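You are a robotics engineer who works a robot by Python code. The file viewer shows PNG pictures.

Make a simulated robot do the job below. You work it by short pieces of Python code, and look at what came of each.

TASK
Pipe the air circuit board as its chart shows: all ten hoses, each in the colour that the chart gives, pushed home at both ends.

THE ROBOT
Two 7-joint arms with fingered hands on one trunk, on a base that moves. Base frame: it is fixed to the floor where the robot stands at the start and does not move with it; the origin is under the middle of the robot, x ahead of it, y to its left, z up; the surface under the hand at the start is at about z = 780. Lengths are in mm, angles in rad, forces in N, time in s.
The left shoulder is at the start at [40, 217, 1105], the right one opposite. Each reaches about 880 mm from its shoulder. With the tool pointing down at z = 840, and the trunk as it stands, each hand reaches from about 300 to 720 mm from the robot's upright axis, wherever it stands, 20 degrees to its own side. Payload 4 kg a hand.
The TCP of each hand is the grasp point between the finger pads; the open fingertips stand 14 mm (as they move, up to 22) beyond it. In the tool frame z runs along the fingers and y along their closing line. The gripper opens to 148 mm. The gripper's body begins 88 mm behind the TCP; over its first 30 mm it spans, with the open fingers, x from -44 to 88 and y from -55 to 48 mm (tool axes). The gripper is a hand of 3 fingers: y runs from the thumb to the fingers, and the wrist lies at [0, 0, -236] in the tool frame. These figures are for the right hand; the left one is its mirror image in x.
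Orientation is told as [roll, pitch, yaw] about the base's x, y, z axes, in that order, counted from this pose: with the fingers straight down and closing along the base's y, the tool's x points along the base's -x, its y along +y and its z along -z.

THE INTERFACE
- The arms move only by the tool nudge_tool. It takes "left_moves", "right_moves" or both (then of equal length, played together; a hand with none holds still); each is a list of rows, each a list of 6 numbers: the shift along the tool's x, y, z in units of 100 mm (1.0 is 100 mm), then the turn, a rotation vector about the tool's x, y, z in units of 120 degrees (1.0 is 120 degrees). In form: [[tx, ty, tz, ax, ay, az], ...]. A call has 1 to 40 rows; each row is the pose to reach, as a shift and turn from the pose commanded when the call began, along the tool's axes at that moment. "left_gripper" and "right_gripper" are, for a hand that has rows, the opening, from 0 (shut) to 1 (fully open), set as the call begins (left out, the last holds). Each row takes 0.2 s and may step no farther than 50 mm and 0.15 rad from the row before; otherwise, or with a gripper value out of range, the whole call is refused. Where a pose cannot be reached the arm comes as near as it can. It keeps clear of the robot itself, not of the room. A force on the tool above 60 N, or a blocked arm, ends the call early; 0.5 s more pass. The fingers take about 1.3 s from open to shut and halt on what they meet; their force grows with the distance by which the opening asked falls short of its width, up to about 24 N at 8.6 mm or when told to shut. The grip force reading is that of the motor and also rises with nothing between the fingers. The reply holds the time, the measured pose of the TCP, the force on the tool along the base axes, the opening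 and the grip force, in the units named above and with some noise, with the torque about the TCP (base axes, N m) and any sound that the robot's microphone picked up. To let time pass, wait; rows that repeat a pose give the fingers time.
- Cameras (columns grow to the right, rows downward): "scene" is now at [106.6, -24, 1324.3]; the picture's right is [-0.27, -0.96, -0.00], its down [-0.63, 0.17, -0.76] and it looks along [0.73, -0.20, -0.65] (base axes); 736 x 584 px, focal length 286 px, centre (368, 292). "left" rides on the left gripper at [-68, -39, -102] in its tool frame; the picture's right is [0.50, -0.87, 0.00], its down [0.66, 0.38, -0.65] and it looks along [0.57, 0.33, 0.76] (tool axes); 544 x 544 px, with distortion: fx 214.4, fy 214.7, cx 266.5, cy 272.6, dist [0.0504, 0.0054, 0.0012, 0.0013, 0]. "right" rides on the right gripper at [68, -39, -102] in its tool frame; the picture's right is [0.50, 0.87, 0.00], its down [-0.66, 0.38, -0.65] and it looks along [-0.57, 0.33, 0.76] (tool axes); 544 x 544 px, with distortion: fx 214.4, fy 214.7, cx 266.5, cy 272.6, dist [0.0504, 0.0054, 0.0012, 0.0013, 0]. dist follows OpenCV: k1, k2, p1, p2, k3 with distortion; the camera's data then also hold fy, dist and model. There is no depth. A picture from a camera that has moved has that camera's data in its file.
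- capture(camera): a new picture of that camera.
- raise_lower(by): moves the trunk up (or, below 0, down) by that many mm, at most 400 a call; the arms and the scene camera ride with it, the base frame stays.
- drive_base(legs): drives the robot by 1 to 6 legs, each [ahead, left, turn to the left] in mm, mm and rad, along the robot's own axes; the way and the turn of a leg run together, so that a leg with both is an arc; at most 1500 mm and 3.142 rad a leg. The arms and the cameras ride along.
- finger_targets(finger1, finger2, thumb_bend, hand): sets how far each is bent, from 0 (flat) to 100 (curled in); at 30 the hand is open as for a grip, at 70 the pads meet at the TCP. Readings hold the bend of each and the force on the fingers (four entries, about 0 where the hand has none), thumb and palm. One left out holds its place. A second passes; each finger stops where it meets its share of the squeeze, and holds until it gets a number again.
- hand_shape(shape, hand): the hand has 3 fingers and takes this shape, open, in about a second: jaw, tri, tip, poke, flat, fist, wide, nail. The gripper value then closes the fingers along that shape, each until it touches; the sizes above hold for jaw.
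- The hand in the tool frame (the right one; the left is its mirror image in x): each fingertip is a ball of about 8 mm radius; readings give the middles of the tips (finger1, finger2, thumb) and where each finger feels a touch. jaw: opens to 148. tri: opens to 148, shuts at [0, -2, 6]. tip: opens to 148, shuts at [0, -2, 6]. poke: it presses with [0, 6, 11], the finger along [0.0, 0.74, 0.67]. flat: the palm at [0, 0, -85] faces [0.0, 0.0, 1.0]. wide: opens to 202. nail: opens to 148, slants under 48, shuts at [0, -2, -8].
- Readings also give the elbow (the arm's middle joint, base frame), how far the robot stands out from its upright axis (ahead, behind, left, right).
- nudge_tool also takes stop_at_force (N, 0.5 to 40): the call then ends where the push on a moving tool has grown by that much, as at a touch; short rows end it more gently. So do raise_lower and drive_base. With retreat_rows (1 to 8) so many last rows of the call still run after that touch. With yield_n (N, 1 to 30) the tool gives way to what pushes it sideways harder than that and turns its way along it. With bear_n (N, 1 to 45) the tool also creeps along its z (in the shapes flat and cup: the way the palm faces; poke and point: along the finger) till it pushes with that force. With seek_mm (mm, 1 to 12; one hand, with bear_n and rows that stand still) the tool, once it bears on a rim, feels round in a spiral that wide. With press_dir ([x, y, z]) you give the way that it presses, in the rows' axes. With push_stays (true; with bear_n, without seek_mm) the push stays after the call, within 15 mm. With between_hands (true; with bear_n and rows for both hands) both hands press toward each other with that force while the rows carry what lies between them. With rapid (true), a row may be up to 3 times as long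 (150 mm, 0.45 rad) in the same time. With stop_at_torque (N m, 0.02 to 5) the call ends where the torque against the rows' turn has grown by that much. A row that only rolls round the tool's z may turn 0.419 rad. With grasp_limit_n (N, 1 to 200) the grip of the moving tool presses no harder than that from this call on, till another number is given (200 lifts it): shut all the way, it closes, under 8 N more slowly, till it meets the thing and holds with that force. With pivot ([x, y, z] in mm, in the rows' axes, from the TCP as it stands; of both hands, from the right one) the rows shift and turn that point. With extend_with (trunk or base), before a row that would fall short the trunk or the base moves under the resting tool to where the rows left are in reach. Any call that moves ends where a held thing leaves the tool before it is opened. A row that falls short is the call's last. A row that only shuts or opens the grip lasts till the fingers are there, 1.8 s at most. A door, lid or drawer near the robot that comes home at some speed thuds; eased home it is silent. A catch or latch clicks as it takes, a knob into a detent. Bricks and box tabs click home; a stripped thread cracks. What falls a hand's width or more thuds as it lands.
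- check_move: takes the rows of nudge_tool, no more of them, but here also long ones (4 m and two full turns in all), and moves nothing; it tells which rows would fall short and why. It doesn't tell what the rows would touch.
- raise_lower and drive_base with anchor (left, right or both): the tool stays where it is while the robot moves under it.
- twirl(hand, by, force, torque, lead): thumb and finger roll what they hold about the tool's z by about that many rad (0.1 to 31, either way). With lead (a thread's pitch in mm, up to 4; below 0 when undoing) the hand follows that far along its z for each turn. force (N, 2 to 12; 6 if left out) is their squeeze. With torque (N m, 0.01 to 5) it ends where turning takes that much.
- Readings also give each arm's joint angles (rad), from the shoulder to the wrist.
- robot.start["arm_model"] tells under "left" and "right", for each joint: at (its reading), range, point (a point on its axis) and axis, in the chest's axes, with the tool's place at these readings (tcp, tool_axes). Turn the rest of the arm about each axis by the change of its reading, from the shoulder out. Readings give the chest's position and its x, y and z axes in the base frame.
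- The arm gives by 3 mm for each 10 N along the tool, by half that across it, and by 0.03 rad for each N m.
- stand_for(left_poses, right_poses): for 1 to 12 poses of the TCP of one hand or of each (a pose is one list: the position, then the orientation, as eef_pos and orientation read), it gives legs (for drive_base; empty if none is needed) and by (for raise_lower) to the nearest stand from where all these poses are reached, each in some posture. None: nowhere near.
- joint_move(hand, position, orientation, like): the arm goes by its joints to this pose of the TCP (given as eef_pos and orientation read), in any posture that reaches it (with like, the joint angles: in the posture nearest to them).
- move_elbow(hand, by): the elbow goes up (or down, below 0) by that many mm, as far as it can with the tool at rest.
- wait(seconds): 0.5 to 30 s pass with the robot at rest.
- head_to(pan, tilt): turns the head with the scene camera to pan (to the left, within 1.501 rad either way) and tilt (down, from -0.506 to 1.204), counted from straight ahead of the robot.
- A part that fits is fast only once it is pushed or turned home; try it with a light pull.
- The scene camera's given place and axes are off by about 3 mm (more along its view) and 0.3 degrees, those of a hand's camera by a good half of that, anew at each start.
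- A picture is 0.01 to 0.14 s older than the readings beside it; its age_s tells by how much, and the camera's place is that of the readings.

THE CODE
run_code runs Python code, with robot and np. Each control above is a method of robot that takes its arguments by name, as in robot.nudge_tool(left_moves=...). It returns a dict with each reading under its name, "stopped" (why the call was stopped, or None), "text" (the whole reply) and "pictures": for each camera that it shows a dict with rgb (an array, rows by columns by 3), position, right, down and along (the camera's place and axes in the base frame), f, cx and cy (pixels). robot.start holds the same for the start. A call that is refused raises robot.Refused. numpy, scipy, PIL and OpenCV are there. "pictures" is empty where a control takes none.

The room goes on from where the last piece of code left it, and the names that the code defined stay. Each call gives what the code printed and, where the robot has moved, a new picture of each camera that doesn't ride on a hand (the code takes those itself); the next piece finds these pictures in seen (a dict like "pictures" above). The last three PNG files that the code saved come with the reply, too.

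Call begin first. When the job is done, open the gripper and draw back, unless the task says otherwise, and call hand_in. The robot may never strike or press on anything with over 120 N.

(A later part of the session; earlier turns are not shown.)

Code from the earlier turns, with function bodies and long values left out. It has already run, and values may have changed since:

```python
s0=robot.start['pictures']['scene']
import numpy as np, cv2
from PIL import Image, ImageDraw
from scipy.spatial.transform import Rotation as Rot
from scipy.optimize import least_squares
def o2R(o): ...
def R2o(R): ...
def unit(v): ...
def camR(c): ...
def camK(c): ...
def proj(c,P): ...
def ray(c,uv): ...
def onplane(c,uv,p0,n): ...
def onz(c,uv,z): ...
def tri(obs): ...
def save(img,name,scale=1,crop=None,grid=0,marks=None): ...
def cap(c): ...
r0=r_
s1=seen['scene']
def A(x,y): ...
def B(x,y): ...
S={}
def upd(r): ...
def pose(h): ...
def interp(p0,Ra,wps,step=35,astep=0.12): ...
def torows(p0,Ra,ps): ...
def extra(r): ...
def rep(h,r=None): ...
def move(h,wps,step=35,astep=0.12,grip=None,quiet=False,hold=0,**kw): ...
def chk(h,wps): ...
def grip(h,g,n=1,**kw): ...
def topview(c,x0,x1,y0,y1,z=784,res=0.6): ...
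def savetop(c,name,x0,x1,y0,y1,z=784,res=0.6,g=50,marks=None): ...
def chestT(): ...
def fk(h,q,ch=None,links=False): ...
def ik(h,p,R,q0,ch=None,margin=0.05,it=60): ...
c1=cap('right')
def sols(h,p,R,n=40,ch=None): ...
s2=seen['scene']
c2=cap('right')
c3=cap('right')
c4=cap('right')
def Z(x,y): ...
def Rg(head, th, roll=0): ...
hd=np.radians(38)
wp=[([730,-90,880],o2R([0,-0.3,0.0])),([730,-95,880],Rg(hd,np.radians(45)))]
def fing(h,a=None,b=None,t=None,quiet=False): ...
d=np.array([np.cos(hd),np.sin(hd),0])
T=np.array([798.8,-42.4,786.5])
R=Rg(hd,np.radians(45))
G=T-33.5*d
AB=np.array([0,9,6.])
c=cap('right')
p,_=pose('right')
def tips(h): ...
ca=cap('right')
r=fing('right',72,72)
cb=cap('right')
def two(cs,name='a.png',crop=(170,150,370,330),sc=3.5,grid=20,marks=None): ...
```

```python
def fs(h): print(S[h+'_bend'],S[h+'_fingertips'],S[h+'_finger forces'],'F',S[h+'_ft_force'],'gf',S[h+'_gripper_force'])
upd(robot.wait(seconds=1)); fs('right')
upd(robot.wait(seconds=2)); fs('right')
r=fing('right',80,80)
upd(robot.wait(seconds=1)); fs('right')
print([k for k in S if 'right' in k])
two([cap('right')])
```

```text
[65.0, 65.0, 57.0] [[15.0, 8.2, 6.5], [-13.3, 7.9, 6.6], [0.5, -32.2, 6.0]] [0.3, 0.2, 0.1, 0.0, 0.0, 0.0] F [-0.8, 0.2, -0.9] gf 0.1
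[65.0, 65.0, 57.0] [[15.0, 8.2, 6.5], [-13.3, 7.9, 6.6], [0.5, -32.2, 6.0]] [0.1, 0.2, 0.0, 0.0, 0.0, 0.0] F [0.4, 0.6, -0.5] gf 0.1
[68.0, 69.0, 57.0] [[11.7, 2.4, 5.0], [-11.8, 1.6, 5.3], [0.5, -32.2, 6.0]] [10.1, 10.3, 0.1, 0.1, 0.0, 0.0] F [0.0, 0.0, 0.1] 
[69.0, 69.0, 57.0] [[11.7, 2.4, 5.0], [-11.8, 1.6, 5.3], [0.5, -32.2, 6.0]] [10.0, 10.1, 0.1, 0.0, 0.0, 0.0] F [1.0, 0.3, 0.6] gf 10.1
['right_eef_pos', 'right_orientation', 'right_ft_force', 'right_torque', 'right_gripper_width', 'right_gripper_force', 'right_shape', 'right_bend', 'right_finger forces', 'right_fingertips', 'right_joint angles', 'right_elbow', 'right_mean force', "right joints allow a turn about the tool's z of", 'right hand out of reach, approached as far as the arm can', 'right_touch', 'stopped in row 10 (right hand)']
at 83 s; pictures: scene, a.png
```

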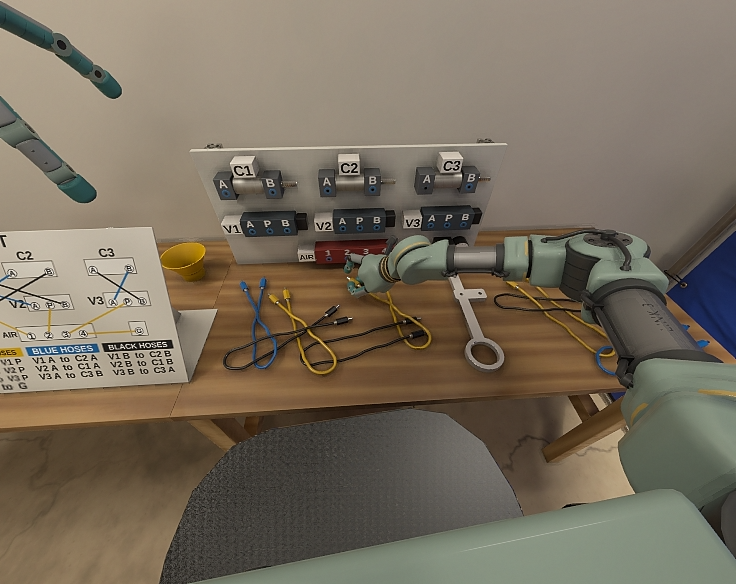

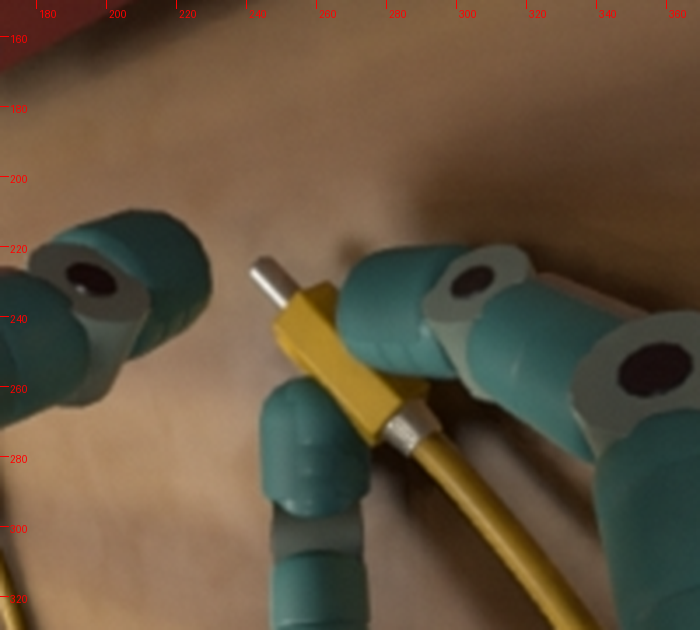

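```python
print(S['right_touch'])
p,R=pose('right')
r=move('right',(p+[-10,0,60],R),step=10); fs('right'); print(S['right_touch'])
two([cap('right')])
```

```text
[[6.8, 4.0, 5.6], [-7.2, 3.3, 5.7], None]
right p [765.2 -59.9 860.8] o [-0.791, 0.001, 2.235] F [-0.5, 0.2, 0.2] w 21.4 gf 10.1 | right joints allow a turn about the tool's z of: [5.411, -1.92]
[69.0, 69.0, 57.0] [[12.1, 3.4, 5.1], [-11.8, 1.6, 5.3], [0.5, -32.2, 6.0]] [9.8, 10.2, 0.0, 0.0, 0.0, 0.1] F [-0.5, 0.2, 0.2] gf 10.1
[[7.0, 3.7, 6.0], [-6.9, 2.6, 6.1], None]
at 86 s; pictures: scene, a.png
```

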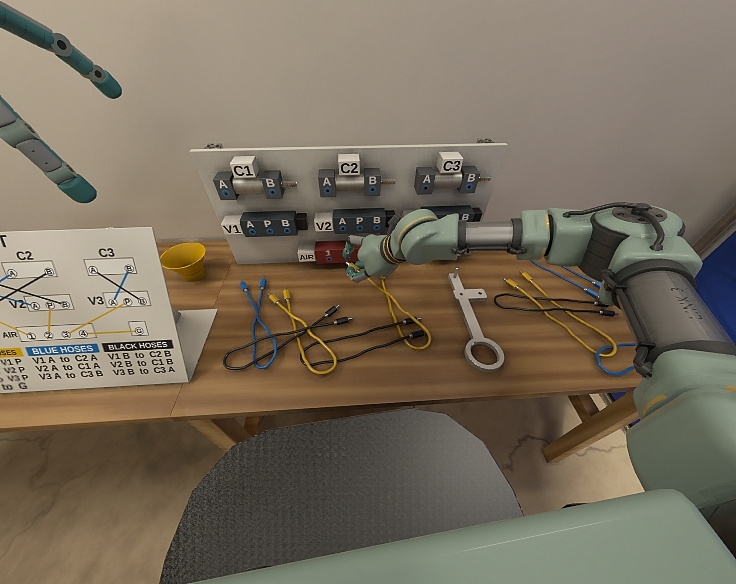

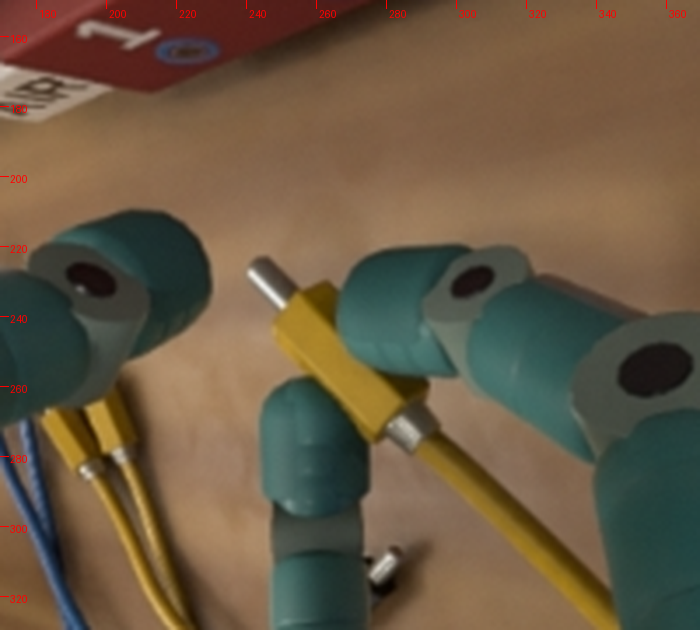

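```python
lib4=r'''
from scipy import ndimage as ndi
BYAW=np.radians(-4.3)
def baxes(yaw=None):
    yaw=BYAW if yaw is None else yaw
    return np.array([np.cos(yaw),np.sin(yaw),0]),np.array([-np.sin(yaw),np.cos(yaw),0]),np.array([0,0,1.])
CAL={'left':np.zeros(6),'right':np.zeros(6),'scene':np.zeros(6)}
def corr(c,x):
    R=camR(c); c2=dict(c); c2['position']=np.array(c['position'])+R@x[:3]
    R2=R@Rot.from_rotvec(x[3:6]).as_matrix(); c2['right'],c2['down'],c2['along']=R2.T
    return c2
def patch(c,P,u,v,half=16,res=0.2,halfv=None):
    g=np.arange(-half,half+1e-6,res); g2=g if halfv is None else np.arange(-halfv,halfv+1e-6,res)
    X,Y=np.meshgrid(g,g2)
    uv=proj(c,P+X[...,None]*u+Y[...,None]*v).astype(np.float32)
    ok=(uv[...,0]>0)&(uv[...,1]>0)&(uv[...,0]<c['rgb'].shape[1]-1)&(uv[...,1]<c['rgb'].shape[0]-1)
    return cv2.remap(np.asarray(c['rgb']).astype(np.float32),uv[...,0],uv[...,1],cv2.INTER_CUBIC),ok
def ringfind(c,P,half=19,res=0.25):
    n,l,z=baxes()
    im,ok=patch(c,P,-l,-z,half,res)
    if ok.mean()<0.9: return None
    b=(im[...,2]-im[...,0])/(im.sum(-1)+60)
    g=np.arange(-11,11.01,res); rr=np.hypot(*np.meshgrid(g,g))
    t=ndi.gaussian_filter(((rr>5.8)&(rr<8.3)).astype(np.float32),0.7/res)
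    m=cv2.matchTemplate(b.astype(np.float32),t,cv2.TM_CCOEFF_NORMED)
    i,j=np.unravel_index(m.argmax(),m.shape)
    if min(i,j)<1 or max(i,j)>m.shape[0]-2: return None
    di=.5*(m[i-1,j]-m[i+1,j])/(m[i-1,j]-2*m[i,j]+m[i+1,j]); dj=.5*(m[i,j-1]-m[i,j+1])/(m[i,j-1]-2*m[i,j]+m[i,j+1])
    o=(m.shape[0]-1)/2
    Q=P-l*(j+dj-o)*res-z*(i+di-o)*res
    return proj(c,Q),float(m[i,j]),Q
'''
open('lib4.py','w').write(lib4); exec(lib4)
n_,l_,z_=baxes()
ORG=np.array([841.6,-98.1,0])
lay={'A1':(100,820),'A2':(50,820),'A3':(0,820),'A4':(-50,820),'G':(-214.5,820),
'V1A':(274.5,916),'V1P':(232.5,916),'V1B':(190.5,916),'V2A':(56.5,916),'V2P':(14.5,916),'V2B':(-27.5,916),'V3A':(-162,916),'V3P':(-204,916),'V3B':(-246,916),
'C1A':(302,1014),'C1B':(203,1014),'C2A':(85,1014),'C2B':(-15,1014),'C3A':(-134,1014),'C3B':(-234,1014)}
PORT={k:ORG+l_*a+z_*b for k,(a,b) in lay.items()}
c5=cap('right')
frames=[('right',x) for x in [r0,c1,c2,c3,c4,c,ca,cb,c5]]+[('scene',x) for x in [s0,s1,s2]]
for nm,f in frames:
    out=[]
    for k,P in PORT.items():
        q=ringfind(f,P)
        if q and q[1]>0.7: out.append(f"{k}:{q[1]:.2f}({(q[2]-P)@l_:.1f},{(q[2]-P)[2]:.1f})")
    print(nm,' '.join(out))
```

```text
right 
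right A4:0.75(0.6,0.1) G:0.91(-0.6,-0.7) V2A:0.79(1.0,-0.5) V2P:0.81(1.1,-0.6) V2B:0.83(1.1,-0.7)
right A1:0.80(0.2,-0.2) A2:0.86(0.4,-0.1) A3:0.89(0.4,-0.2)
right A1:0.82(-2.0,2.3) V1B:0.77(-2.2,-0.6)
right A2:0.89(0.4,-1.0) A3:0.88(-0.2,-1.2) A4:0.73(-1.0,-1.3)
right A1:0.75(-1.5,2.2) A2:0.84(-0.3,1.6) A3:0.90(0.4,1.1)
right A1:0.77(-2.4,2.8) A2:0.86(-1.1,2.6) A3:0.88(-0.1,2.3)
right A1:0.77(-2.6,3.3) A2:0.86(-1.0,2.9) A3:0.88(0.2,2.4)
right A1:0.71(-0.5,1.2) A2:0.81(0.6,0.6) A3:0.87(1.0,-0.1) V1B:0.70(-0.6,-0.7) V2A:0.90(1.1,-1.2)
scene 
scene C3B:0.79(5.9,4.4)
scene
at 86 s; pictures: none, as the robot has not moved
```

```python
lib5=r'''
def boxd(P,c,ax,hs):
    q=np.abs((P-c)@ax)-hs
    return np.linalg.norm(np.maximum(q,0),axis=-1)+np.minimum(q.max(-1),0)
_n,_l,_z=baxes(); _BA=np.array([_n,_l,_z]).T
_ct=unit([165,0,255]); _CA=np.array([_ct,_l,np.cross(_ct,_l)]).T
OBS={'board':(np.array([841.6,-98.1,0])+_n*30+_l*18+_z*938,_BA,np.array([30,340,160])),
 'chart':(np.array([650,490,912.]),_CA,np.array([160,195,10])),
 'table':(np.array([800,0,760.]),_BA,np.array([340,1500,20]))}
def armpts(h,q,ch=None):
    P,Q,pts,axs=fk(h,q,ch,True)
    out=[]
    for a,b,r in [(pts[1],pts[3],65),(pts[3],pts[5],50),(pts[5],P-Q[:,2]*130,45)]:
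        for t in np.linspace(0,1,8): out.append(np.r_[a+(b-a)*t,r])
    out.append(np.r_[pts[3],75]); out.append(np.r_[pts[5],60])
    sx=1 if h=='right' else -1
    out.append(np.r_[P+Q@[sx*72,-42,-112],24]); out.append(np.r_[P+Q@[0,0,-110],45])
    return np.array(out)
def clear(h,q,ch=None):
    A=armpts(h,q,ch); d={k:round(float((boxd(A[:,:3],*v)-A[:,3]).min())) for k,v in OBS.items()}
    o='left' if h=='right' else 'right'; B=armpts(o,S[o+'_joint angles'])
    d['arm']=round(float((np.linalg.norm(A[:,None,:3]-B[None,:,:3],axis=-1)-A[:,None,3]-B[None,:,3]).min()))
    return d
def sim(h,wps,v=True):
    if isinstance(wps,tuple): wps=[wps]
    q=np.array(S[h+'_joint angles']); p0,Ra=pose(h); mins={}; worst=(0,0)
    for p,R in interp(p0,Ra,wps,40,0.15):
        q,e,a=ik(h,p,R,q,margin=0.02,it=15); worst=(max(worst[0],e),max(worst[1],a))
        for k,x in clear(h,q).items(): mins[k]=min(mins.get(k,1e9),x)
    if v: print('sim q',q,'err',np.round(worst,2),mins)
    return q,worst,mins
def Rz_(a): return Rot.from_euler('z',a).as_matrix()
'''
open('lib5.py','w').write(lib5); exec(lib5)
D=np.radians
upd(robot.hand_shape(shape='tip',hand='left'))
wps=[([700,200,1080],Rg(-0.2,D(50))@Rz_(-1.0)),([740,170,990],Rg(-0.1,D(65))@Rz_(-1.0)),([740,150,980],Rg(-0.1,D(65))),([760,120,920],Rg(-0.3,D(55))),([750,60,1010],Rg(-0.6,D(65))@Rz_(-0.5)),([740,150,960],Rg(-0.2,D(65))@Rz_(-2.0))]
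sim('left',wps); print(chk('left',wps))
```

```text
sim q [ 1.05  0.73 -1.06  2.2   0.8  -1.6   0.41] err [0.29 0.  ] {'board': 124, 'chart': 32, 'table': 128, 'arm': 164}
every row is in reach
left fingertips at the last pose, as now bent (base frame): [[713.0, 86.0, 915.0], [778.0, 133.0, 1032.0], [746.0, 223.0, 927.0]]
at 87 s; pictures: scene
```

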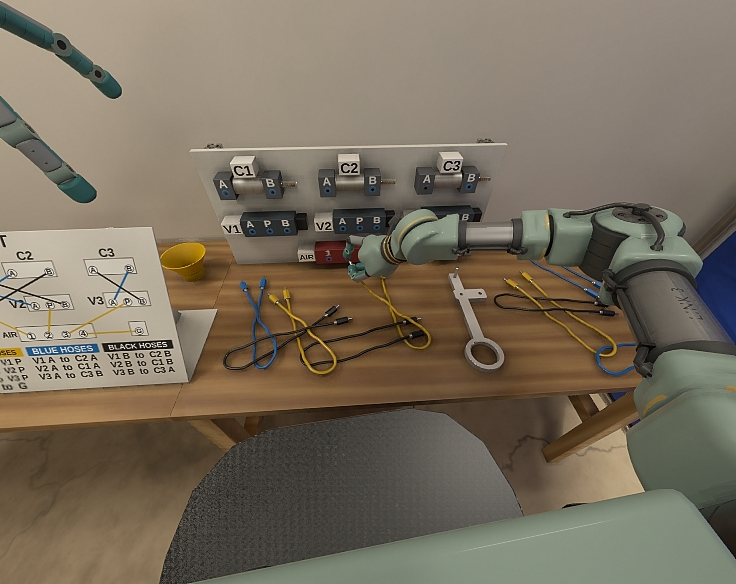

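```python
r=upd(robot.drive_base(legs=[[0,-90,0]],anchor='right')); rep('right',r)
r=upd(robot.raise_lower(by=70,anchor='right')); rep('right',r)
print(S['robot x, y, heading'],S['chest position'])
LF=[]
for w in wps:
    q,worst,m=sim('left',w,False)
    if min(m.values())<25: print('skip',m); continue
    r=move('left',w,grip=0.6,quiet=True)
    upd(robot.wait(seconds=0.5))
    print(S['left_eef_pos'],S['left_elbow'],clear('left',S['left_joint angles']))
    LF.append(cap('left'))
Image.fromarray(np.vstack([np.hstack([x['rgb'] for x in LF[:3]]),np.hstack([x['rgb'] for x in LF[-3:]])])).save('a.png')
```

```text
right p [764.3 -57.6 861.1] o [-0.79, 0.002, 2.236] F [-1.1, -0.5, 0.8] w 13.9 gf 0.0 | 
right p [766.  -57.7 860.5] o [-0.79, 0.002, 2.236] F [-0.1, -0.3, -0.8] w 13.9 gf 0.1 | 
[140.0, -87.2, 0.007] [146.3, -89.7, 1174.5]
[699.3, 198.5, 1082.6] [351.1, 452.1, 1185.6] {'board': 213, 'chart': 110, 'table': 323, 'arm': 293}
[738.9, 168.8, 989.8] [376.0, 424.4, 1102.3] {'board': 180, 'chart': 37, 'table': 200, 'arm': 218}
[740.7, 151.6, 980.5] [399.1, 414.4, 1130.1] {'board': 177, 'chart': 55, 'table': 203, 'arm': 198}
[760.6, 118.5, 918.4] [420.1, 397.7, 1136.2] {'board': 127, 'chart': 57, 'table': 158, 'arm': 168}
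[747.8, 59.0, 1010.8] [414.4, 406.6, 1147.9] {'board': 129, 'chart': 80, 'table': 236, 'arm': 165}
[741.9, 151.0, 960.8] [356.0, 411.8, 1031.7] {'board': 177, 'chart': 83, 'table': 132, 'arm': 202}
at 108 s; pictures: scene, a.png
```

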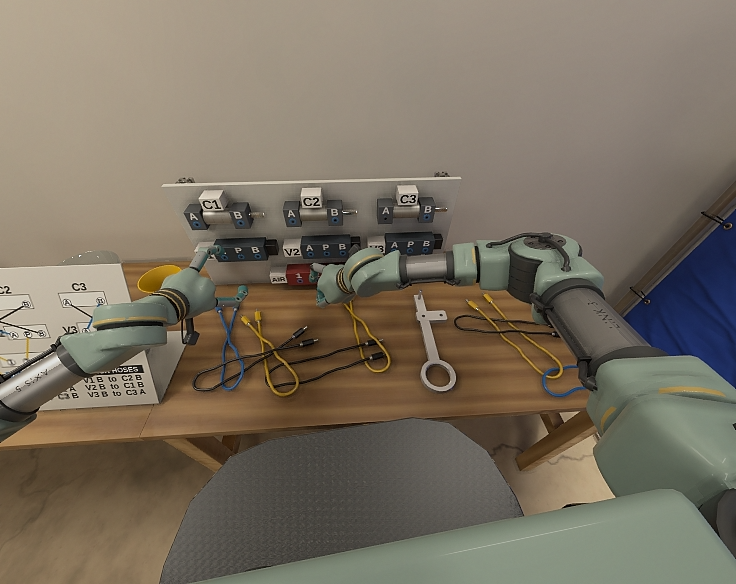

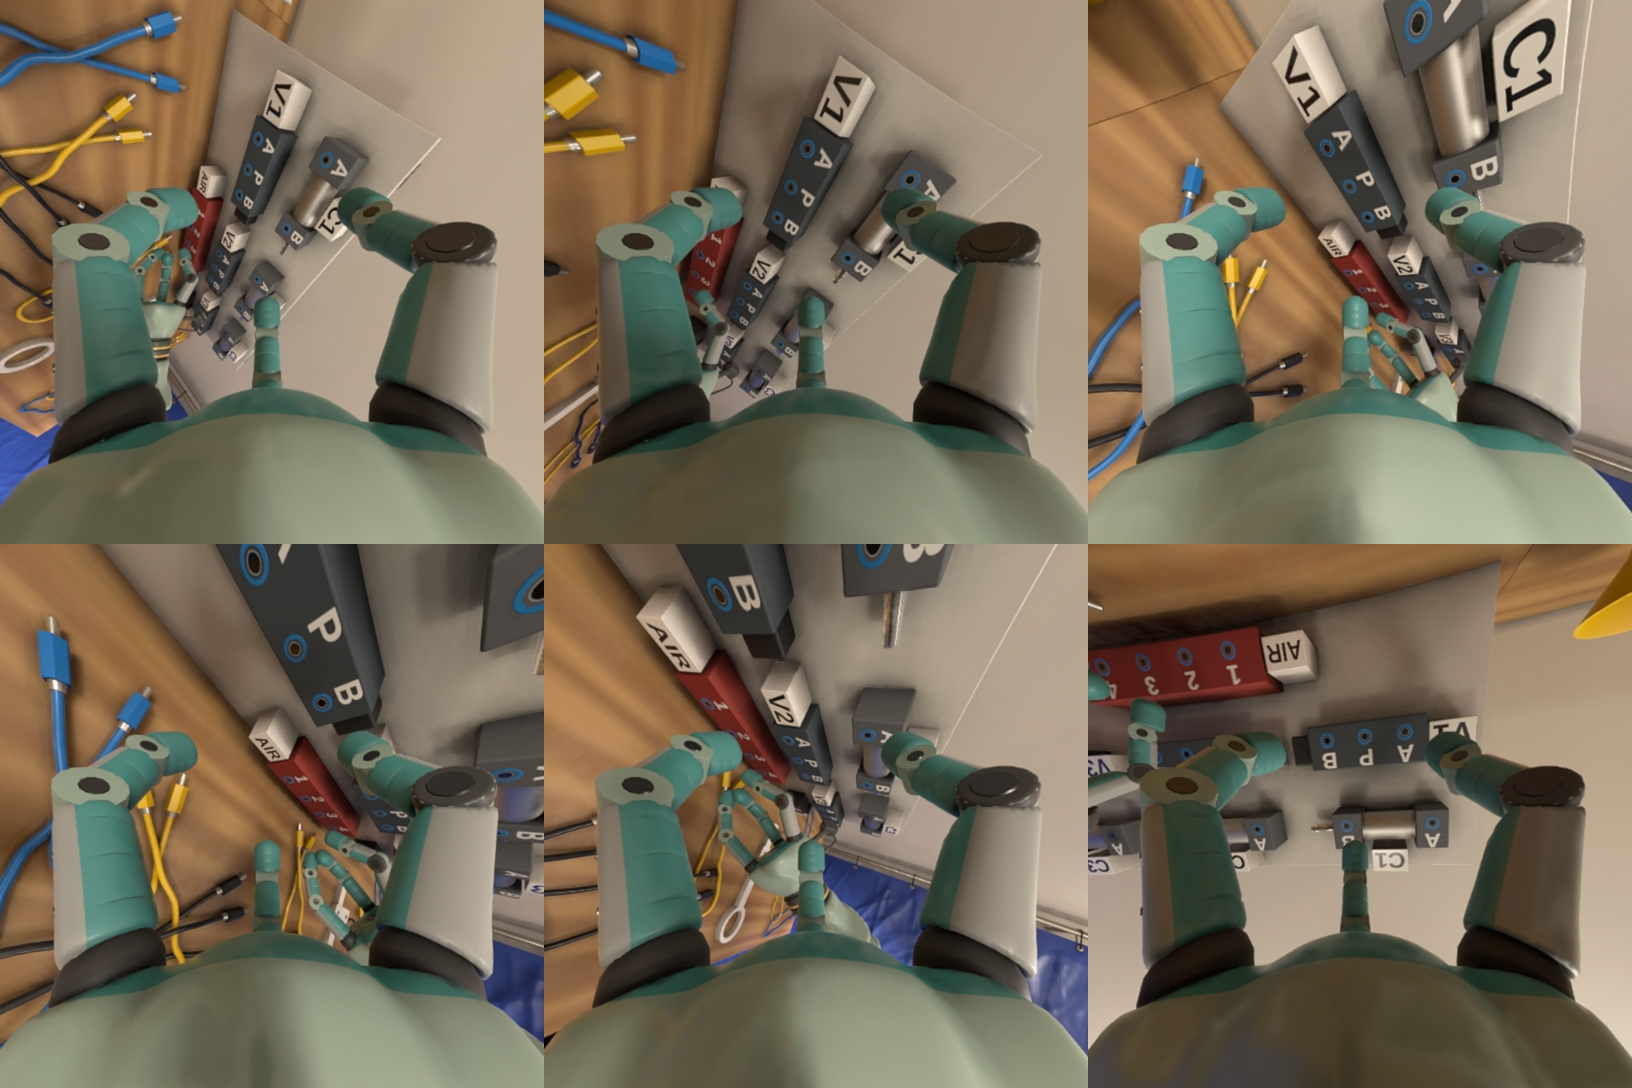

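```python
fs('right')
cd=cap('right')
def go(h,w,lim=20,**kw):
    q,worst,m=sim(h,w,False)
    if min(m.values())<lim: 
        print('NOT MOVED',m,np.round(worst,2)); return None
    return move(h,w,**kw)
for w in [([740,140,940],Rg(0.1,D(60))@Rz_(0.0)),([760,150,930],Rg(0.1,D(60))@Rz_(1.0)),([760,130,1010],Rg(0.1,D(70))@Rz_(1.2)),([770,130,900],Rg(0.,D(55))@Rz_(0.8)),([650,150,1100],Rg(0.,D(55))@Rz_(0.))]:
    r=go('left',w,quiet=True)
    if r: upd(robot.wait(seconds=0.5)); LF.append(cap('left'))
upd(robot.hand_shape(shape='tip',hand='right'))
RF=[]
for w in [([750,-60,900],Rg(0.1,D(50))),([750,-30,930],Rg(0.0,D(60))@Rz_(-1.0)),([750,-60,1010],Rg(0.0,D(65))@Rz_(-1.0)),([750,-100,990],Rg(0.0,D(65))@Rz_(-2.0)),([740,-200,950],Rg(0.0,D(60))@Rz_(-2.0)),([730,-280,1000],Rg(0.0,D(65))@Rz_(-1.0)),([730,-290,910],Rg(0.0,D(55))@Rz_(-1.0)),([730,-290,910],Rg(-0.1,D(55))),([740,-280,1000],Rg(-0.1,D(60))),([740,-200,930],Rg(0.3,D(60))@Rz_(-3.0)),([740,-260,960],Rg(0.0,D(60))@Rz_(-3.2))]:
    if len(RF) in (9,): move('right',(w[0],Rg(0.3,D(60))@Rz_(-1.5)),quiet=True)
    r=go('right',w,grip=0.6,quiet=True)
    if r: upd(robot.wait(seconds=0.5)); RF.append(cap('right'))
print(len(LF),len(RF))
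save(cd,'a.png',1.5)
```

```text
[78.0, 72.0, 57.0] [[-2.0, -5.1, -4.7], [-3.2, 7.6, 1.9], [0.5, -32.2, 6.0]] [0.0, 0.0, 0.1, 0.0, 0.0, 0.0] F [0.1, 0.8, 0.0] gf 0.1
11 11
at 150 s; pictures: scene, a.png
```

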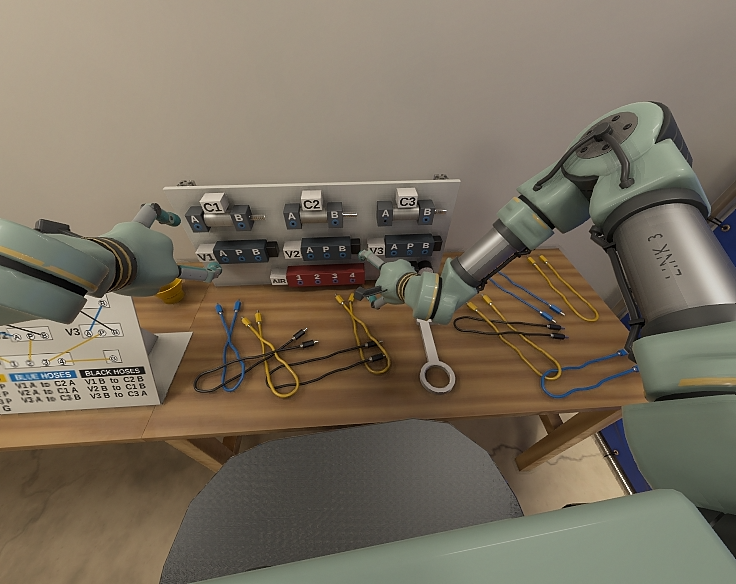

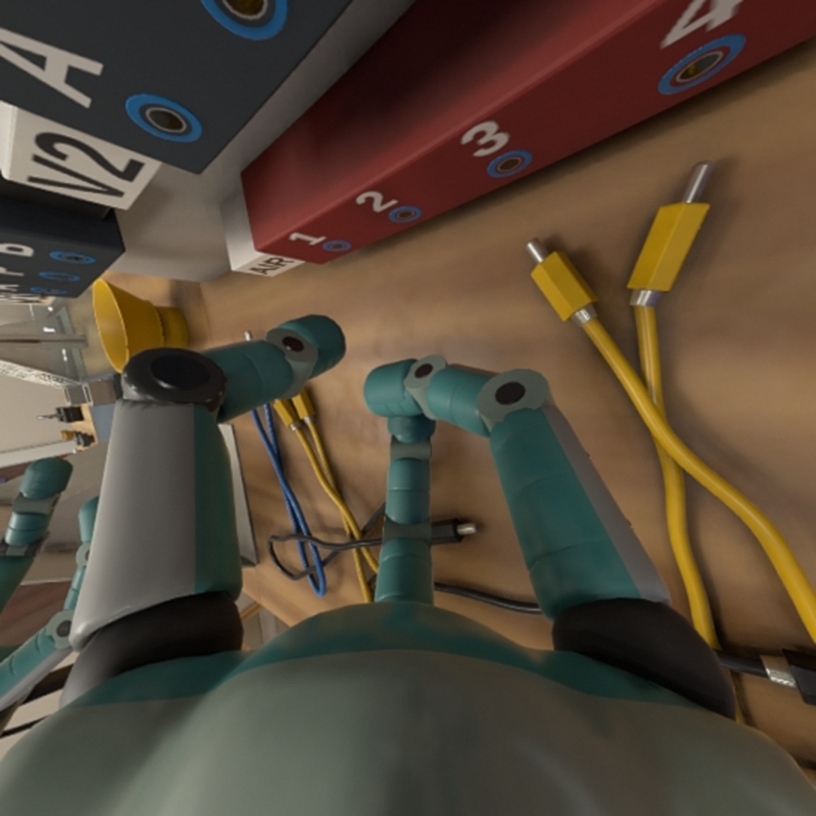

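```python
frames=[('left',x) for x in LF]+[('right',x) for x in RF+[c1,c2,c3,c4,c,ca,cb,c5,cd]]
names=list(PORT)
def detect():
    ob=[]
    for i,(nm,f) in enumerate(frames):
        fc=corr(f,CAL[nm])
        for k,P in PORT.items():
            if k=='C3A': continue
            v=P-fc['position']; dist=np.linalg.norm(v)
            if dist>330 or (v@n_)/dist<0.35: continue
            q=ringfind(fc,P)
            if q and q[1]>0.76: ob.append((i,nm,k,q[0]))
    return ob
def ba(ob):
    x0=np.r_[CAL['left'],CAL['right'],np.concatenate([PORT[k] for k in names])]
    def res(x):
        cal={'left':x[:6],'right':x[6:12]}; Pn=dict(zip(names,x[12:].reshape(-1,3)))
        fc=[corr(f,cal[nm]) for nm,f in frames]
        r=[proj(fc[i],Pn[k])-uv for i,nm,k,uv in ob]
        return np.r_[np.concatenate(r),x[:3]/3,x[3:6]/0.006,x[6:9]/3,x[9:12]/0.006,(x[12:]-x0[12:])/20]
    s=least_squares(res,x0,loss='soft_l1',f_scale=0.7,x_scale=np.r_[[1]*3,[.003]*3,[1]*3,[.003]*3,[1]*60])
    CAL['left']=s.x[:6];CAL['right']=s.x[6:12]
    for k,P in zip(names,s.x[12:].reshape(-1,3)): PORT[k]=P
    r=s.fun[:2*len(ob)].reshape(-1,2); print('rms',np.sqrt((r**2).mean()),len(ob))
    return r
for it in range(2):
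    ob=detect(); rr=ba(ob)
print(np.round(CAL['left'],4).tolist(),np.round(CAL['right'],4).tolist())
for k in names:
    v=PORT[k]-ORG; print(k,PORT[k],round(v@n_,1),round(v@l_,1),sum(o[2]==k for o in ob))
for i in range(len(frames)):
    m=[j for j,o in enumerate(ob) if o[0]==i]
    if m: print(i,len(m),rr[m].mean(0),end='; ')
```

```text
rms 0.724680817249373 116
rms 0.7199401024570199 119
[-0.334, 0.12, -0.9218, -0.0075, 0.0015, 0.0038] [0.4688, 1.3588, -0.1534, 0.0022, 0.0014, 0.0032]
A1 [850.5    3.06 821.09] 1.3 101.5 3
A2 [845.39 -47.7  820.55] -0.0 50.5 9
A3 [841.36 -97.71 820.45] -0.3 0.4 11
A4 [ 837.11 -147.6   820.89] -0.8 -49.7 4
G [ 823.91 -311.32  820.23] -1.7 -213.9 4
V1A [864.96 178.44 915.71] 2.6 277.5 7
V1P [860.92 136.76 915.7 ] 1.7 235.6 9
V1B [857.53  95.21 915.73] 1.4 194.0 11
V2A [844.77 -40.86 915.88] -1.1 57.3 8
V2P [841.84 -82.97 916.09] -0.9 15.1 6
V2B [ 838.8  -124.47  915.78] -0.8 -26.5 8
V3A [ 826.7  -259.49  915.92] -2.8 -162.1 6
V3P [ 823.64 -301.45  915.71] -2.7 -204.1 7
V3B [ 820.7  -343.41  915.39] -2.5 -246.2 3
C1A [ 866.33  206.7  1015.58] 1.8 305.8 5
C1B [ 857.51  107.86 1016.14] 0.4 206.6 7
C2A [ 848.29  -11.12 1015.39] 0.2 87.2 4
C2B [ 839.23 -112.95 1015.98] -1.2 -15.0 5
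C3A [ 831.55 -231.72 1014.  ] -0.0 -134.0 0
C3B [ 822.26 -331.64 1014.34] -1.8 -234.3 2
0 2 [-0.87 -0.8 ]; 1 5 [0.14 0.18]; 2 4 [-0.96  0.4 ]; 3 2 [ 0.33 -0.45]; 4 2 [0.82 0.18]; 5 7 [0.28 0.03]; 6 5 [-0.46  0.28]; 7 3 [0.2  1.01]; 8 6 [ 0.51 -0.26]; 9 3 [-0.53 -1.66]; 10 1 [0.65 0.04]; 11 5 [-0.08  0.61]; 12 5 [0.15 0.12]; 13 5 [1.13 0.17]; 14 4 [-1.37 -0.53]; 15 6 [0.32 0.3 ]; 16 3 [ 0.1  -0.81]; 17 4 [ 0.67 -0.07]; 18 4 [0.33 0.34]; 19 5 [-0.39  0.44]; 20 8 [ 0.18 -0.03]; 21 7 [-0.33 -0.17]; 22 4 [-0.29 -0.19]; 23 3 [-0.85  0.08]; 24 2 [ 0.55 -0.48]; 25 2 [0.12 0.08]; 26 2 [-1.18 -0.65]; 27 2 [-0.31  1.15]; 28 2 [0.48 1.08]; 29 3 [-2.2  -1.29]; 30 3 [ 1.35 -0.78];
at 150 s; pictures: none, as the robot has not moved
```

```python
raw={k:v.copy() for k,v in PORT.items()}
lay={'A1':(100.5,820.5),'A2':(50.5,820.5),'A3':(.5,820.5),'A4':(-49.5,820.5),'G':(-214,820.5)}
for i in range(3):
    for j,s in enumerate('APB'): lay[f'V{i+1}{s}']=(235.6-220*i+42*(1-j),915.7)
    lay[f'C{i+1}A']=(306.2-220*i,1015.7); lay[f'C{i+1}B']=(206.0-220*i,1015.7)
ks=[k for k in names if k!='C3A']
def f(x):
    n,l,z=baxes(x[2]); return np.concatenate([np.r_[x[:2],0]+l*lay[k][0]+z*lay[k][1]-raw[k] for k in ks])
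s=least_squares(f,[841.6,-98.1,BYAW],loss='soft_l1',f_scale=0.5); print(s.x,np.degrees(s.x[2]),np.abs(s.fun).max())
BYAW=s.x[2]; ORG=np.r_[s.x[:2],0]; n_,l_,z_=baxes()
PORT={k:ORG+l_*a+z_*b for k,(a,b) in lay.items()}
_cap=cap
def cap(c): return corr(robot.capture(camera=c)['pictures'][c],CAL[c])
r=move('right',[([730,-200,950],Rg(0.2,D(55))@Rz_(-1.5)),([750,-120,860],Rg(0.3,D(45)))],grip=0.6)
c=cap('right')
savetop(c,'a.png',700,860,-200,-30,z=786.5,res=0.25,g=20)
```

```text
[841.09 -98.04  -0.08] -4.7785181377192565 1.3625471180502018
right p [ 751.6 -120.6  860.5] o [-0.786, -0.001, 1.869] F [-0.8, -0.7, -0.4] w 89.6 gf 0.0 | right joints allow a turn about the tool's z of: [4.363, -2.269]
at 155 s; pictures: scene, a.png
```

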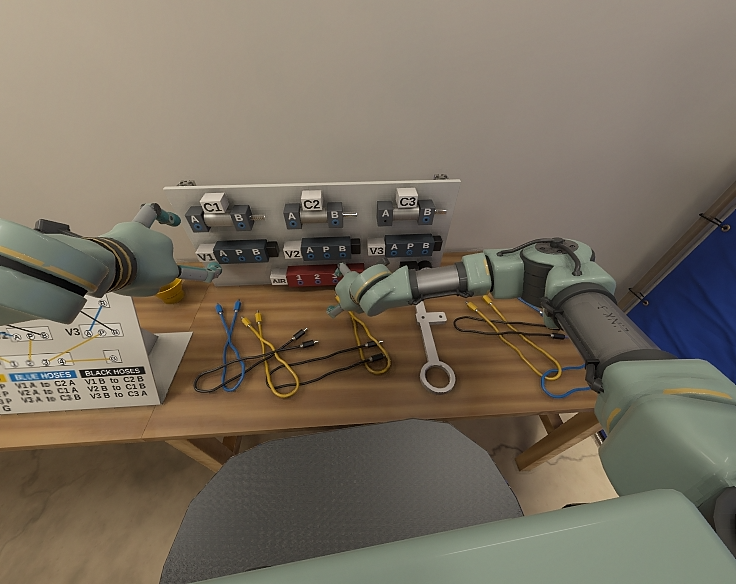

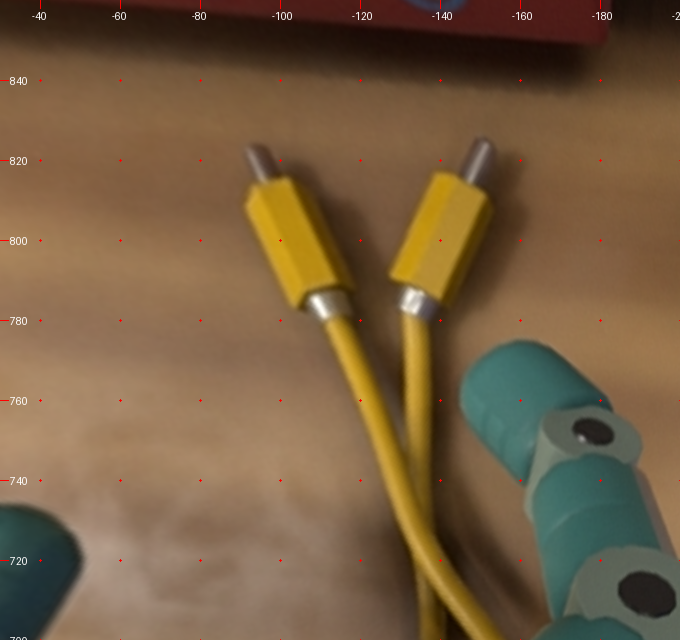

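```python
r=go('right',[([700,-200,950],Rg(0.3,D(45))),([620,-330,1020],Rg(0.3,D(45)))])
r=go('left',([770,170,860],Rg(0.1,D(45))),grip=0.6)
print(S['left_joint angles'],clear('left',S['left_joint angles']))
c=cap('left')
savetop(c,'a.png',700,880,80,280,z=786.5,res=0.25,g=20)
```

```text
right p [ 617.4 -330.2 1020.1] o [-0.787, 0.001, 1.868] F [-0.6, 0.4, 0.2] w 89.6 gf 0.2 | right joints allow a turn about the tool's z of: [4.538, -1.396]
left p [770.6 171.9 859.3] o [-0.787, 0.002, 1.669] F [1.0, 0.3, 0.1] w 89.6 gf 0.1 | left joints allow a turn about the tool's z of: [2.269, -5.934]
[1.26, 0.817, -1.642, 1.819, 0.836, -1.299, -1.34] {'board': 126, 'chart': 32, 'table': 117, 'arm': 303}
at 160 s; pictures: scene, a.png
```

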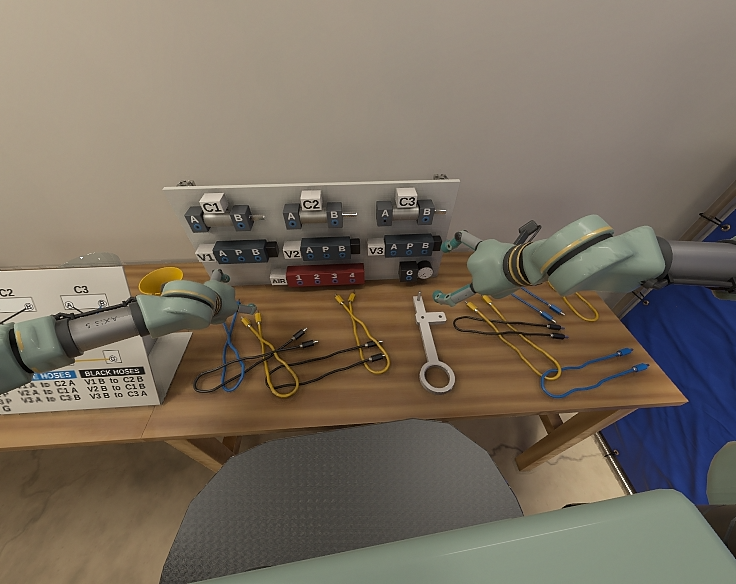

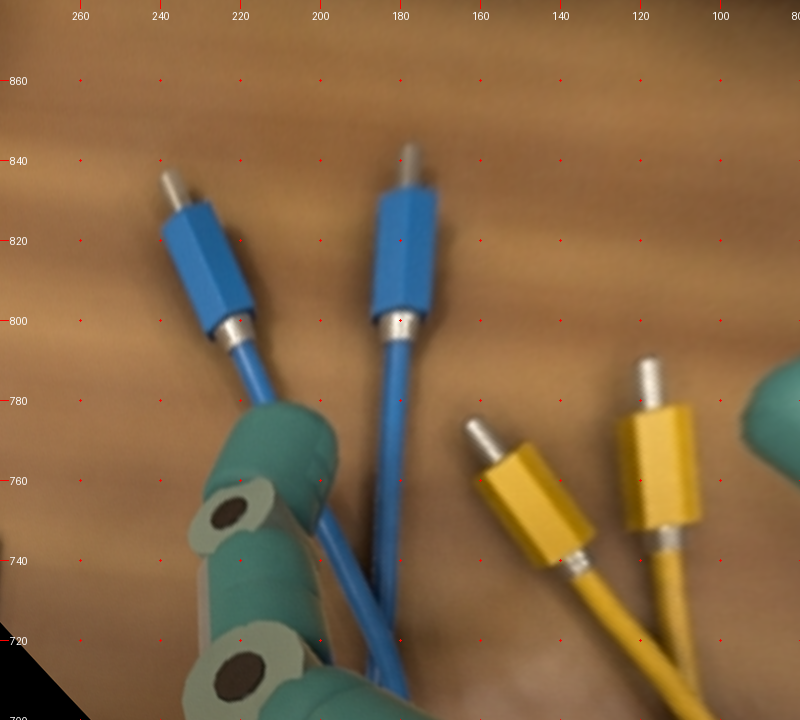

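```python
def pickpose(T,hd,th=45,s=22,dz=0):
    d=np.array([np.cos(hd),np.sin(hd),0]); R=Rg(hd,D(th)); G=np.array([T[0],T[1],787.5+dz])-(11.5+s)*d
    return G-R@np.array([0,8.5,6.]),R
w=pickpose((837,238),D(24)); w2=pickpose((844,177.5),D(-3))
cc,C=chestT()
for h in ['left','right']:
  for dy in ([0,-60,-120] if h=='left' else [100,200]):
    for dz in [0,100]:
        ch=(cc+[0,dy,dz],C); out=[]
        for ww in (w,w2):
            q,e,a=ik(h,ww[0],ww[1],[1.5,0.7,-1.7,1.8,0.9,-1.1,-1.5],ch); out.append((q,round(e),clear(h,q,ch)['chart']))
        print(h,dy,dz,out)
```

```text
left 0 0 [(array([ 1.23,  0.67, -1.74,  1.45,  0.81, -1.28, -1.12]), 0, 55), (array([ 1.25,  0.74, -1.78,  1.49,  0.7 , -0.82, -1.6 ]), 0, 43)]
left 0 100 [(array([ 1.05,  0.54, -1.74,  1.15,  0.61, -1.05, -1.12]), 0, 55), (array([ 1.06,  0.61, -1.77,  1.19,  0.46, -0.61, -1.54]), 0, 47)]
left -60 0 [(array([ 1.23,  0.77, -1.74,  1.42,  0.78, -1.13, -1.23]), 0, 54), (array([ 1.26,  0.83, -1.81,  1.43,  0.73, -0.66, -1.74]), 0, 47)]
left -60 100 [(array([ 1.05,  0.63, -1.74,  1.11,  0.58, -0.9 , -1.2 ]), 0, 55), (array([ 1.07,  0.68, -1.79,  1.13,  0.47, -0.45, -1.65]), 0, 47)]
left -120 0 [(array([ 1.24,  0.84, -1.76,  1.34,  0.78, -0.96, -1.36]), 0, 55), (array([ 1.29,  0.89, -1.87,  1.33,  0.8 , -0.49, -1.92]), 0, 47)]
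left -120 100 [(array([ 1.05,  0.69, -1.76,  1.02,  0.58, -0.73, -1.32]), 0, 55), (array([ 1.09,  0.73, -1.86,  1.01,  0.52, -0.26, -1.77]), 0, 47)]
right 100 0 [(array([ 1.13, -0.35, -1.57,  0.59,  0.8 , -0.83, -2.01]), 3, 80), (array([ 1.21, -0.35, -1.9 ,  0.58,  1.03, -1.23, -1.27]), 71, 89)]
right 100 100 [(array([ 1.05, -0.35, -1.95,  0.08,  0.79, -0.62, -1.78]), 227, 195), (array([ 0.93, -0.35, -1.37,  0.35,  0.34, -1.15, -1.39]), 139, 132)]
right 200 0 [(array([ 1.25, -0.02, -1.82,  1.07,  0.84, -0.87, -1.7 ]), 0, 76), (array([ 1.21, -0.09, -1.75,  1.02,  0.86, -1.32, -1.21]), 0, 47)]
right 200 100 [(array([ 1.07, -0.17, -1.92,  0.63,  0.73, -0.55, -1.82]), 0, 76), (array([ 1.02, -0.26, -1.81,  0.54,  0.67, -0.95, -1.35]), 0, 47)]
at 160 s; pictures: none, as the robot has not moved
```

```python
h='left'
def ft(h): print('t',S['t'],S[h+'_bend'],S[h+'_fingertips'],S[h+'_finger forces'][:3],'touch',S.get(h+'_touch'),'F',S[h+'_ft_force'])
fing(h,61,61,58,quiet=True)
p,R=w
r=go(h,[(p+[-10,-5,50],R),(p+[0,0,14],R)])
r=move(h,(p+[0,0,0],R),step=3,stop_at_force=2.5); print(tips(h))
fing(h,64,64,quiet=True); ft(h)
p1,_=pose(h)
r=move(h,(p1+[0,0,-6],R),step=2,stop_at_force=2.5); print(tips(h)); ft(h)
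ca=cap(h)
fing(h,74,74,quiet=True); ft(h)
fing(h,74,74,quiet=True); ft(h)
cb=cap(h)
p1,_=pose(h); r=move(h,(p1+[0,0,10],R),step=5); ft(h)
for i in range(3):
    upd(robot.wait(seconds=3)); ft(h)
cc=cap(h)
two([ca,cb,cc],crop=(200,190,340,310),sc=3.8)
```

```text
left p [808.7 226.2 812.4] o [-0.785, 0.002, 1.989] F [-0.2, -0.6, -0.6] w 34.8 gf 0.1 | left joints allow a turn about the tool's z of: [2.269, -5.76]
left p [808.8 224.4 810.2] o [-0.785, 0.006, 1.988] F [0.3, -0.3, 3.4] w 34.8 gf 1.7 | left joints allow a turn about the tool's z of: [2.269, -5.76] | stopped in row 4 (left hand): the force on the tool changed by as much as was asked; the commanded pose now lies on the row's line, as far along as the tool got
[[796.09 241.54 797.49]
 [811.93 204.58 794.69]
 [833.41 236.08 827.79]]
t 165.0 [64.0, 64.0, 56.0] [[-17.2, 10.3, 5.8], [16.1, 9.8, 6.1], [-0.6, -31.7, 6.8]] [0.0, 0.1, 0.1] touch [None, [35.1, 28.7, -4.2], None] F [-0.8, -0.2, 0.3]
left p [806.9 226.3 804.2] o [-0.783, -0.009, 1.99] F [0.6, 0.4, 1.3] w 30.0 gf 0.7 | left joints allow a turn about the tool's z of: [2.269, -5.76]
[[796.93 240.8  792.98]
 [811.   210.61 792.82]
 [831.62 237.8  821.75]]
t 166.3 [64.0, 64.0, 56.0] [[-17.2, 10.3, 5.8], [16.1, 9.8, 6.1], [-0.6, -31.7, 6.8]] [0.0, 1.7, 0.1] touch [None, [37.4, 24.4, -9.6], None] F [0.6, 0.4, 1.3]
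t 167.9 [69.0, 68.0, 56.0] [[-9.5, 2.3, 5.1], [10.3, 2.8, 5.5], [-0.6, -31.7, 6.8]] [6.6, 6.8, 0.0] touch [[-6.7, 5.3, 13.2], [7.1, 6.3, 12.0], None] F [-0.8, 0.5, 1.0]
t 168.9 [69.0, 69.0, 56.0] [[-11.6, 2.9, 4.7], [10.8, 1.7, 5.5], [-0.6, -31.7, 6.8]] [9.1, 9.1, 0.0] touch [[-7.2, 4.9, 12.5], [6.6, 4.5, 11.9], None] F [-0.5, -0.1, -1.2]
left p [808.6 225.5 812.8] o [-0.784, -0.001, 1.989] F [-0.5, 0.0, -0.5] w 20.6 gf 8.6 | left joints allow a turn about the tool's z of: [2.269, -5.76]
t 169.9 [69.0, 69.0, 56.0] [[-11.6, 2.9, 4.7], [10.8, 1.7, 5.5], [-0.6, -31.7, 6.8]] [8.9, 8.9, 0.1] touch [[-5.6, 4.8, 13.0], [5.7, 4.4, 11.9], None] F [-0.5, 0.0, -0.5]
t 172.9 [69.0, 69.0, 56.0] [[-11.6, 2.9, 4.7], [10.8, 1.7, 5.5], [-0.6, -31.7, 6.8]] [8.9, 8.7, 0.0] touch [[-6.4, 4.8, 12.6], [6.2, 4.6, 12.0], None] F [-1.4, -0.8, -0.9]
t 175.9 [69.0, 69.0, 56.0] [[-11.6, 2.9, 4.7], [10.8, 1.7, 5.5], [-0.6, -31.7, 6.8]] [8.9, 9.0, 0.1] touch [[-5.2, 5.5, 13.5], [6.6, 5.1, 11.4], None] F [-0.5, -0.4, 0.0]
t 178.9 [69.0, 69.0, 56.0] [[-11.6, 2.9, 4.7], [10.8, 1.7, 5.5], [-0.6, -31.7, 6.8]] [8.9, 8.9, 0.0] touch [[-6.2, 5.4, 12.7], [5.5, 4.4, 12.3], None] F [-0.7, 0.1, -0.5]
at 179 s; pictures: scene, a.png
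```

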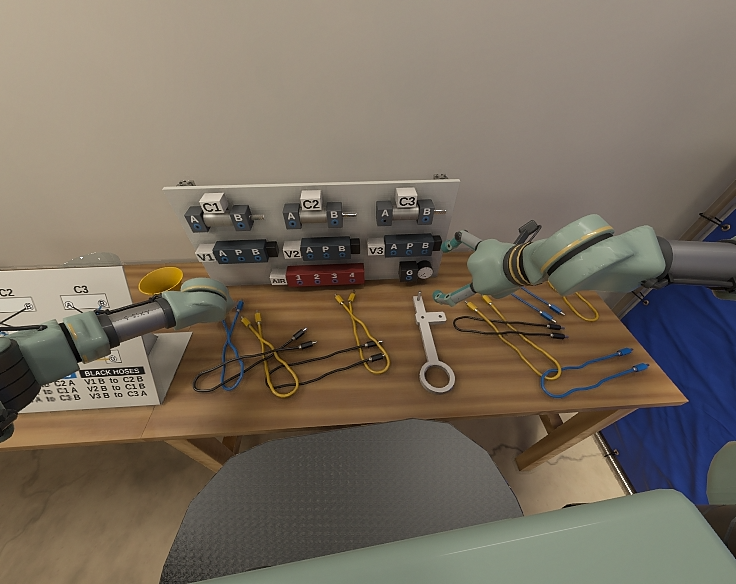

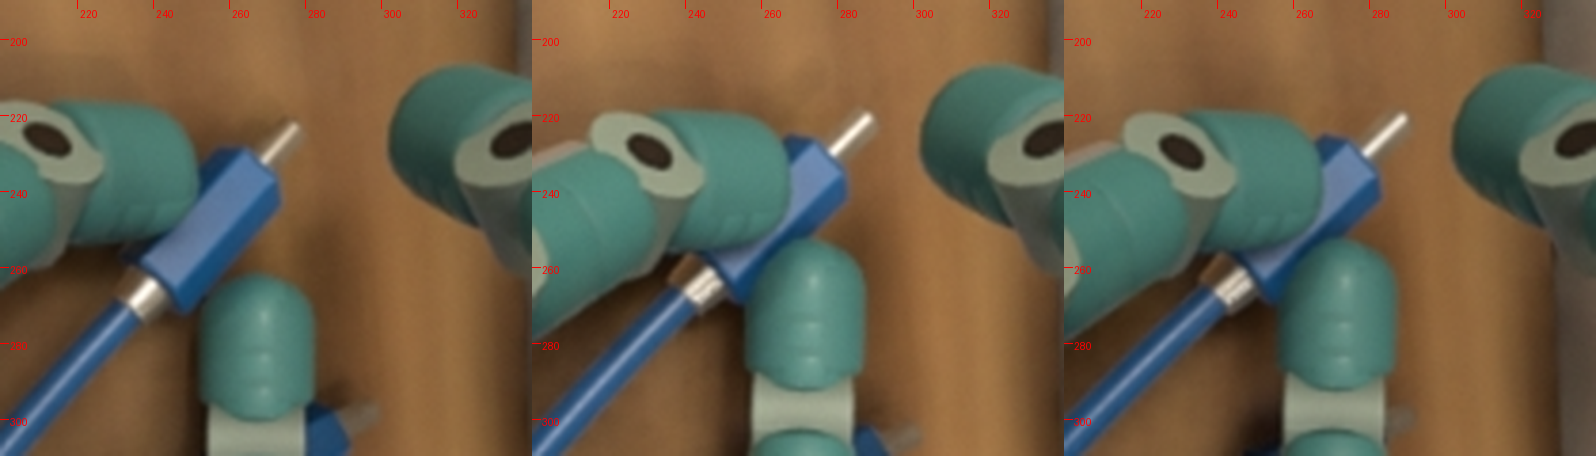

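```python
h='right'
ims=[]
for b in [(58,58,80),(58,58,90),(58,58,100),(66,66,100),(69,69,100)]:
    fing(h,*b)
    s=cap('scene'); c=cap('right')
    ims.append(np.vstack([np.array(save(s,None,3,(420,200,530,310))),np.array(save(c,None,1,(100,130,430,460)))]))
Image.fromarray(np.hstack(ims)).save('a.png'); ft('left')
```

```text
[57.0, 57.0, 83.0] [[28.2, 16.3, 5.9], [-27.8, 16.0, 6.3], [0.7, 9.2, -11.2]] [0.0, 0.1, 0.1, 0.0, 0.0, 0.1] F [-0.2, 0.4, 0.2] 
[57.0, 57.0, 91.0] [[28.2, 16.3, 5.9], [-27.8, 16.0, 6.3], [-0.3, 21.2, -21.1]] [0.1, 0.0, 0.0, 0.0, 0.0, 0.0] F [0.3, 0.2, -0.6] 
[57.0, 57.0, 100.0] [[28.2, 16.3, 5.9], [-27.8, 16.0, 6.3], [0.5, 27.8, -37.4]] [0.0, 0.1, 0.0, 0.0, 0.0, 0.0] F [0.0, -0.6, -0.1] 
[66.0, 66.0, 100.0] [[13.7, 7.8, 6.8], [-13.2, 8.1, 6.5], [0.5, 27.8, -37.4]] [0.0, 0.0, 0.0, 0.1, 0.0, 0.0] F [0.2, -0.2, -0.4] 
[69.0, 69.0, 100.0] [[9.0, 5.0, 6.4], [-8.7, 5.0, 6.7], [0.3, 28.1, -40.8]] [0.1, 0.0, 0.0, 0.1, 0.0, 0.0] F [0.7, 0.6, -0.7] 
t 185.7 [69.0, 69.0, 56.0] [[-11.6, 2.9, 4.7], [10.8, 1.7, 5.5], [-0.6, -31.7, 6.8]] [9.0, 8.8, 0.0] touch [[-5.5, 5.3, 12.8], [6.9, 5.6, 12.1], None] F [0.0, -0.6, 0.6]
at 186 s; pictures: scene, a.png
```

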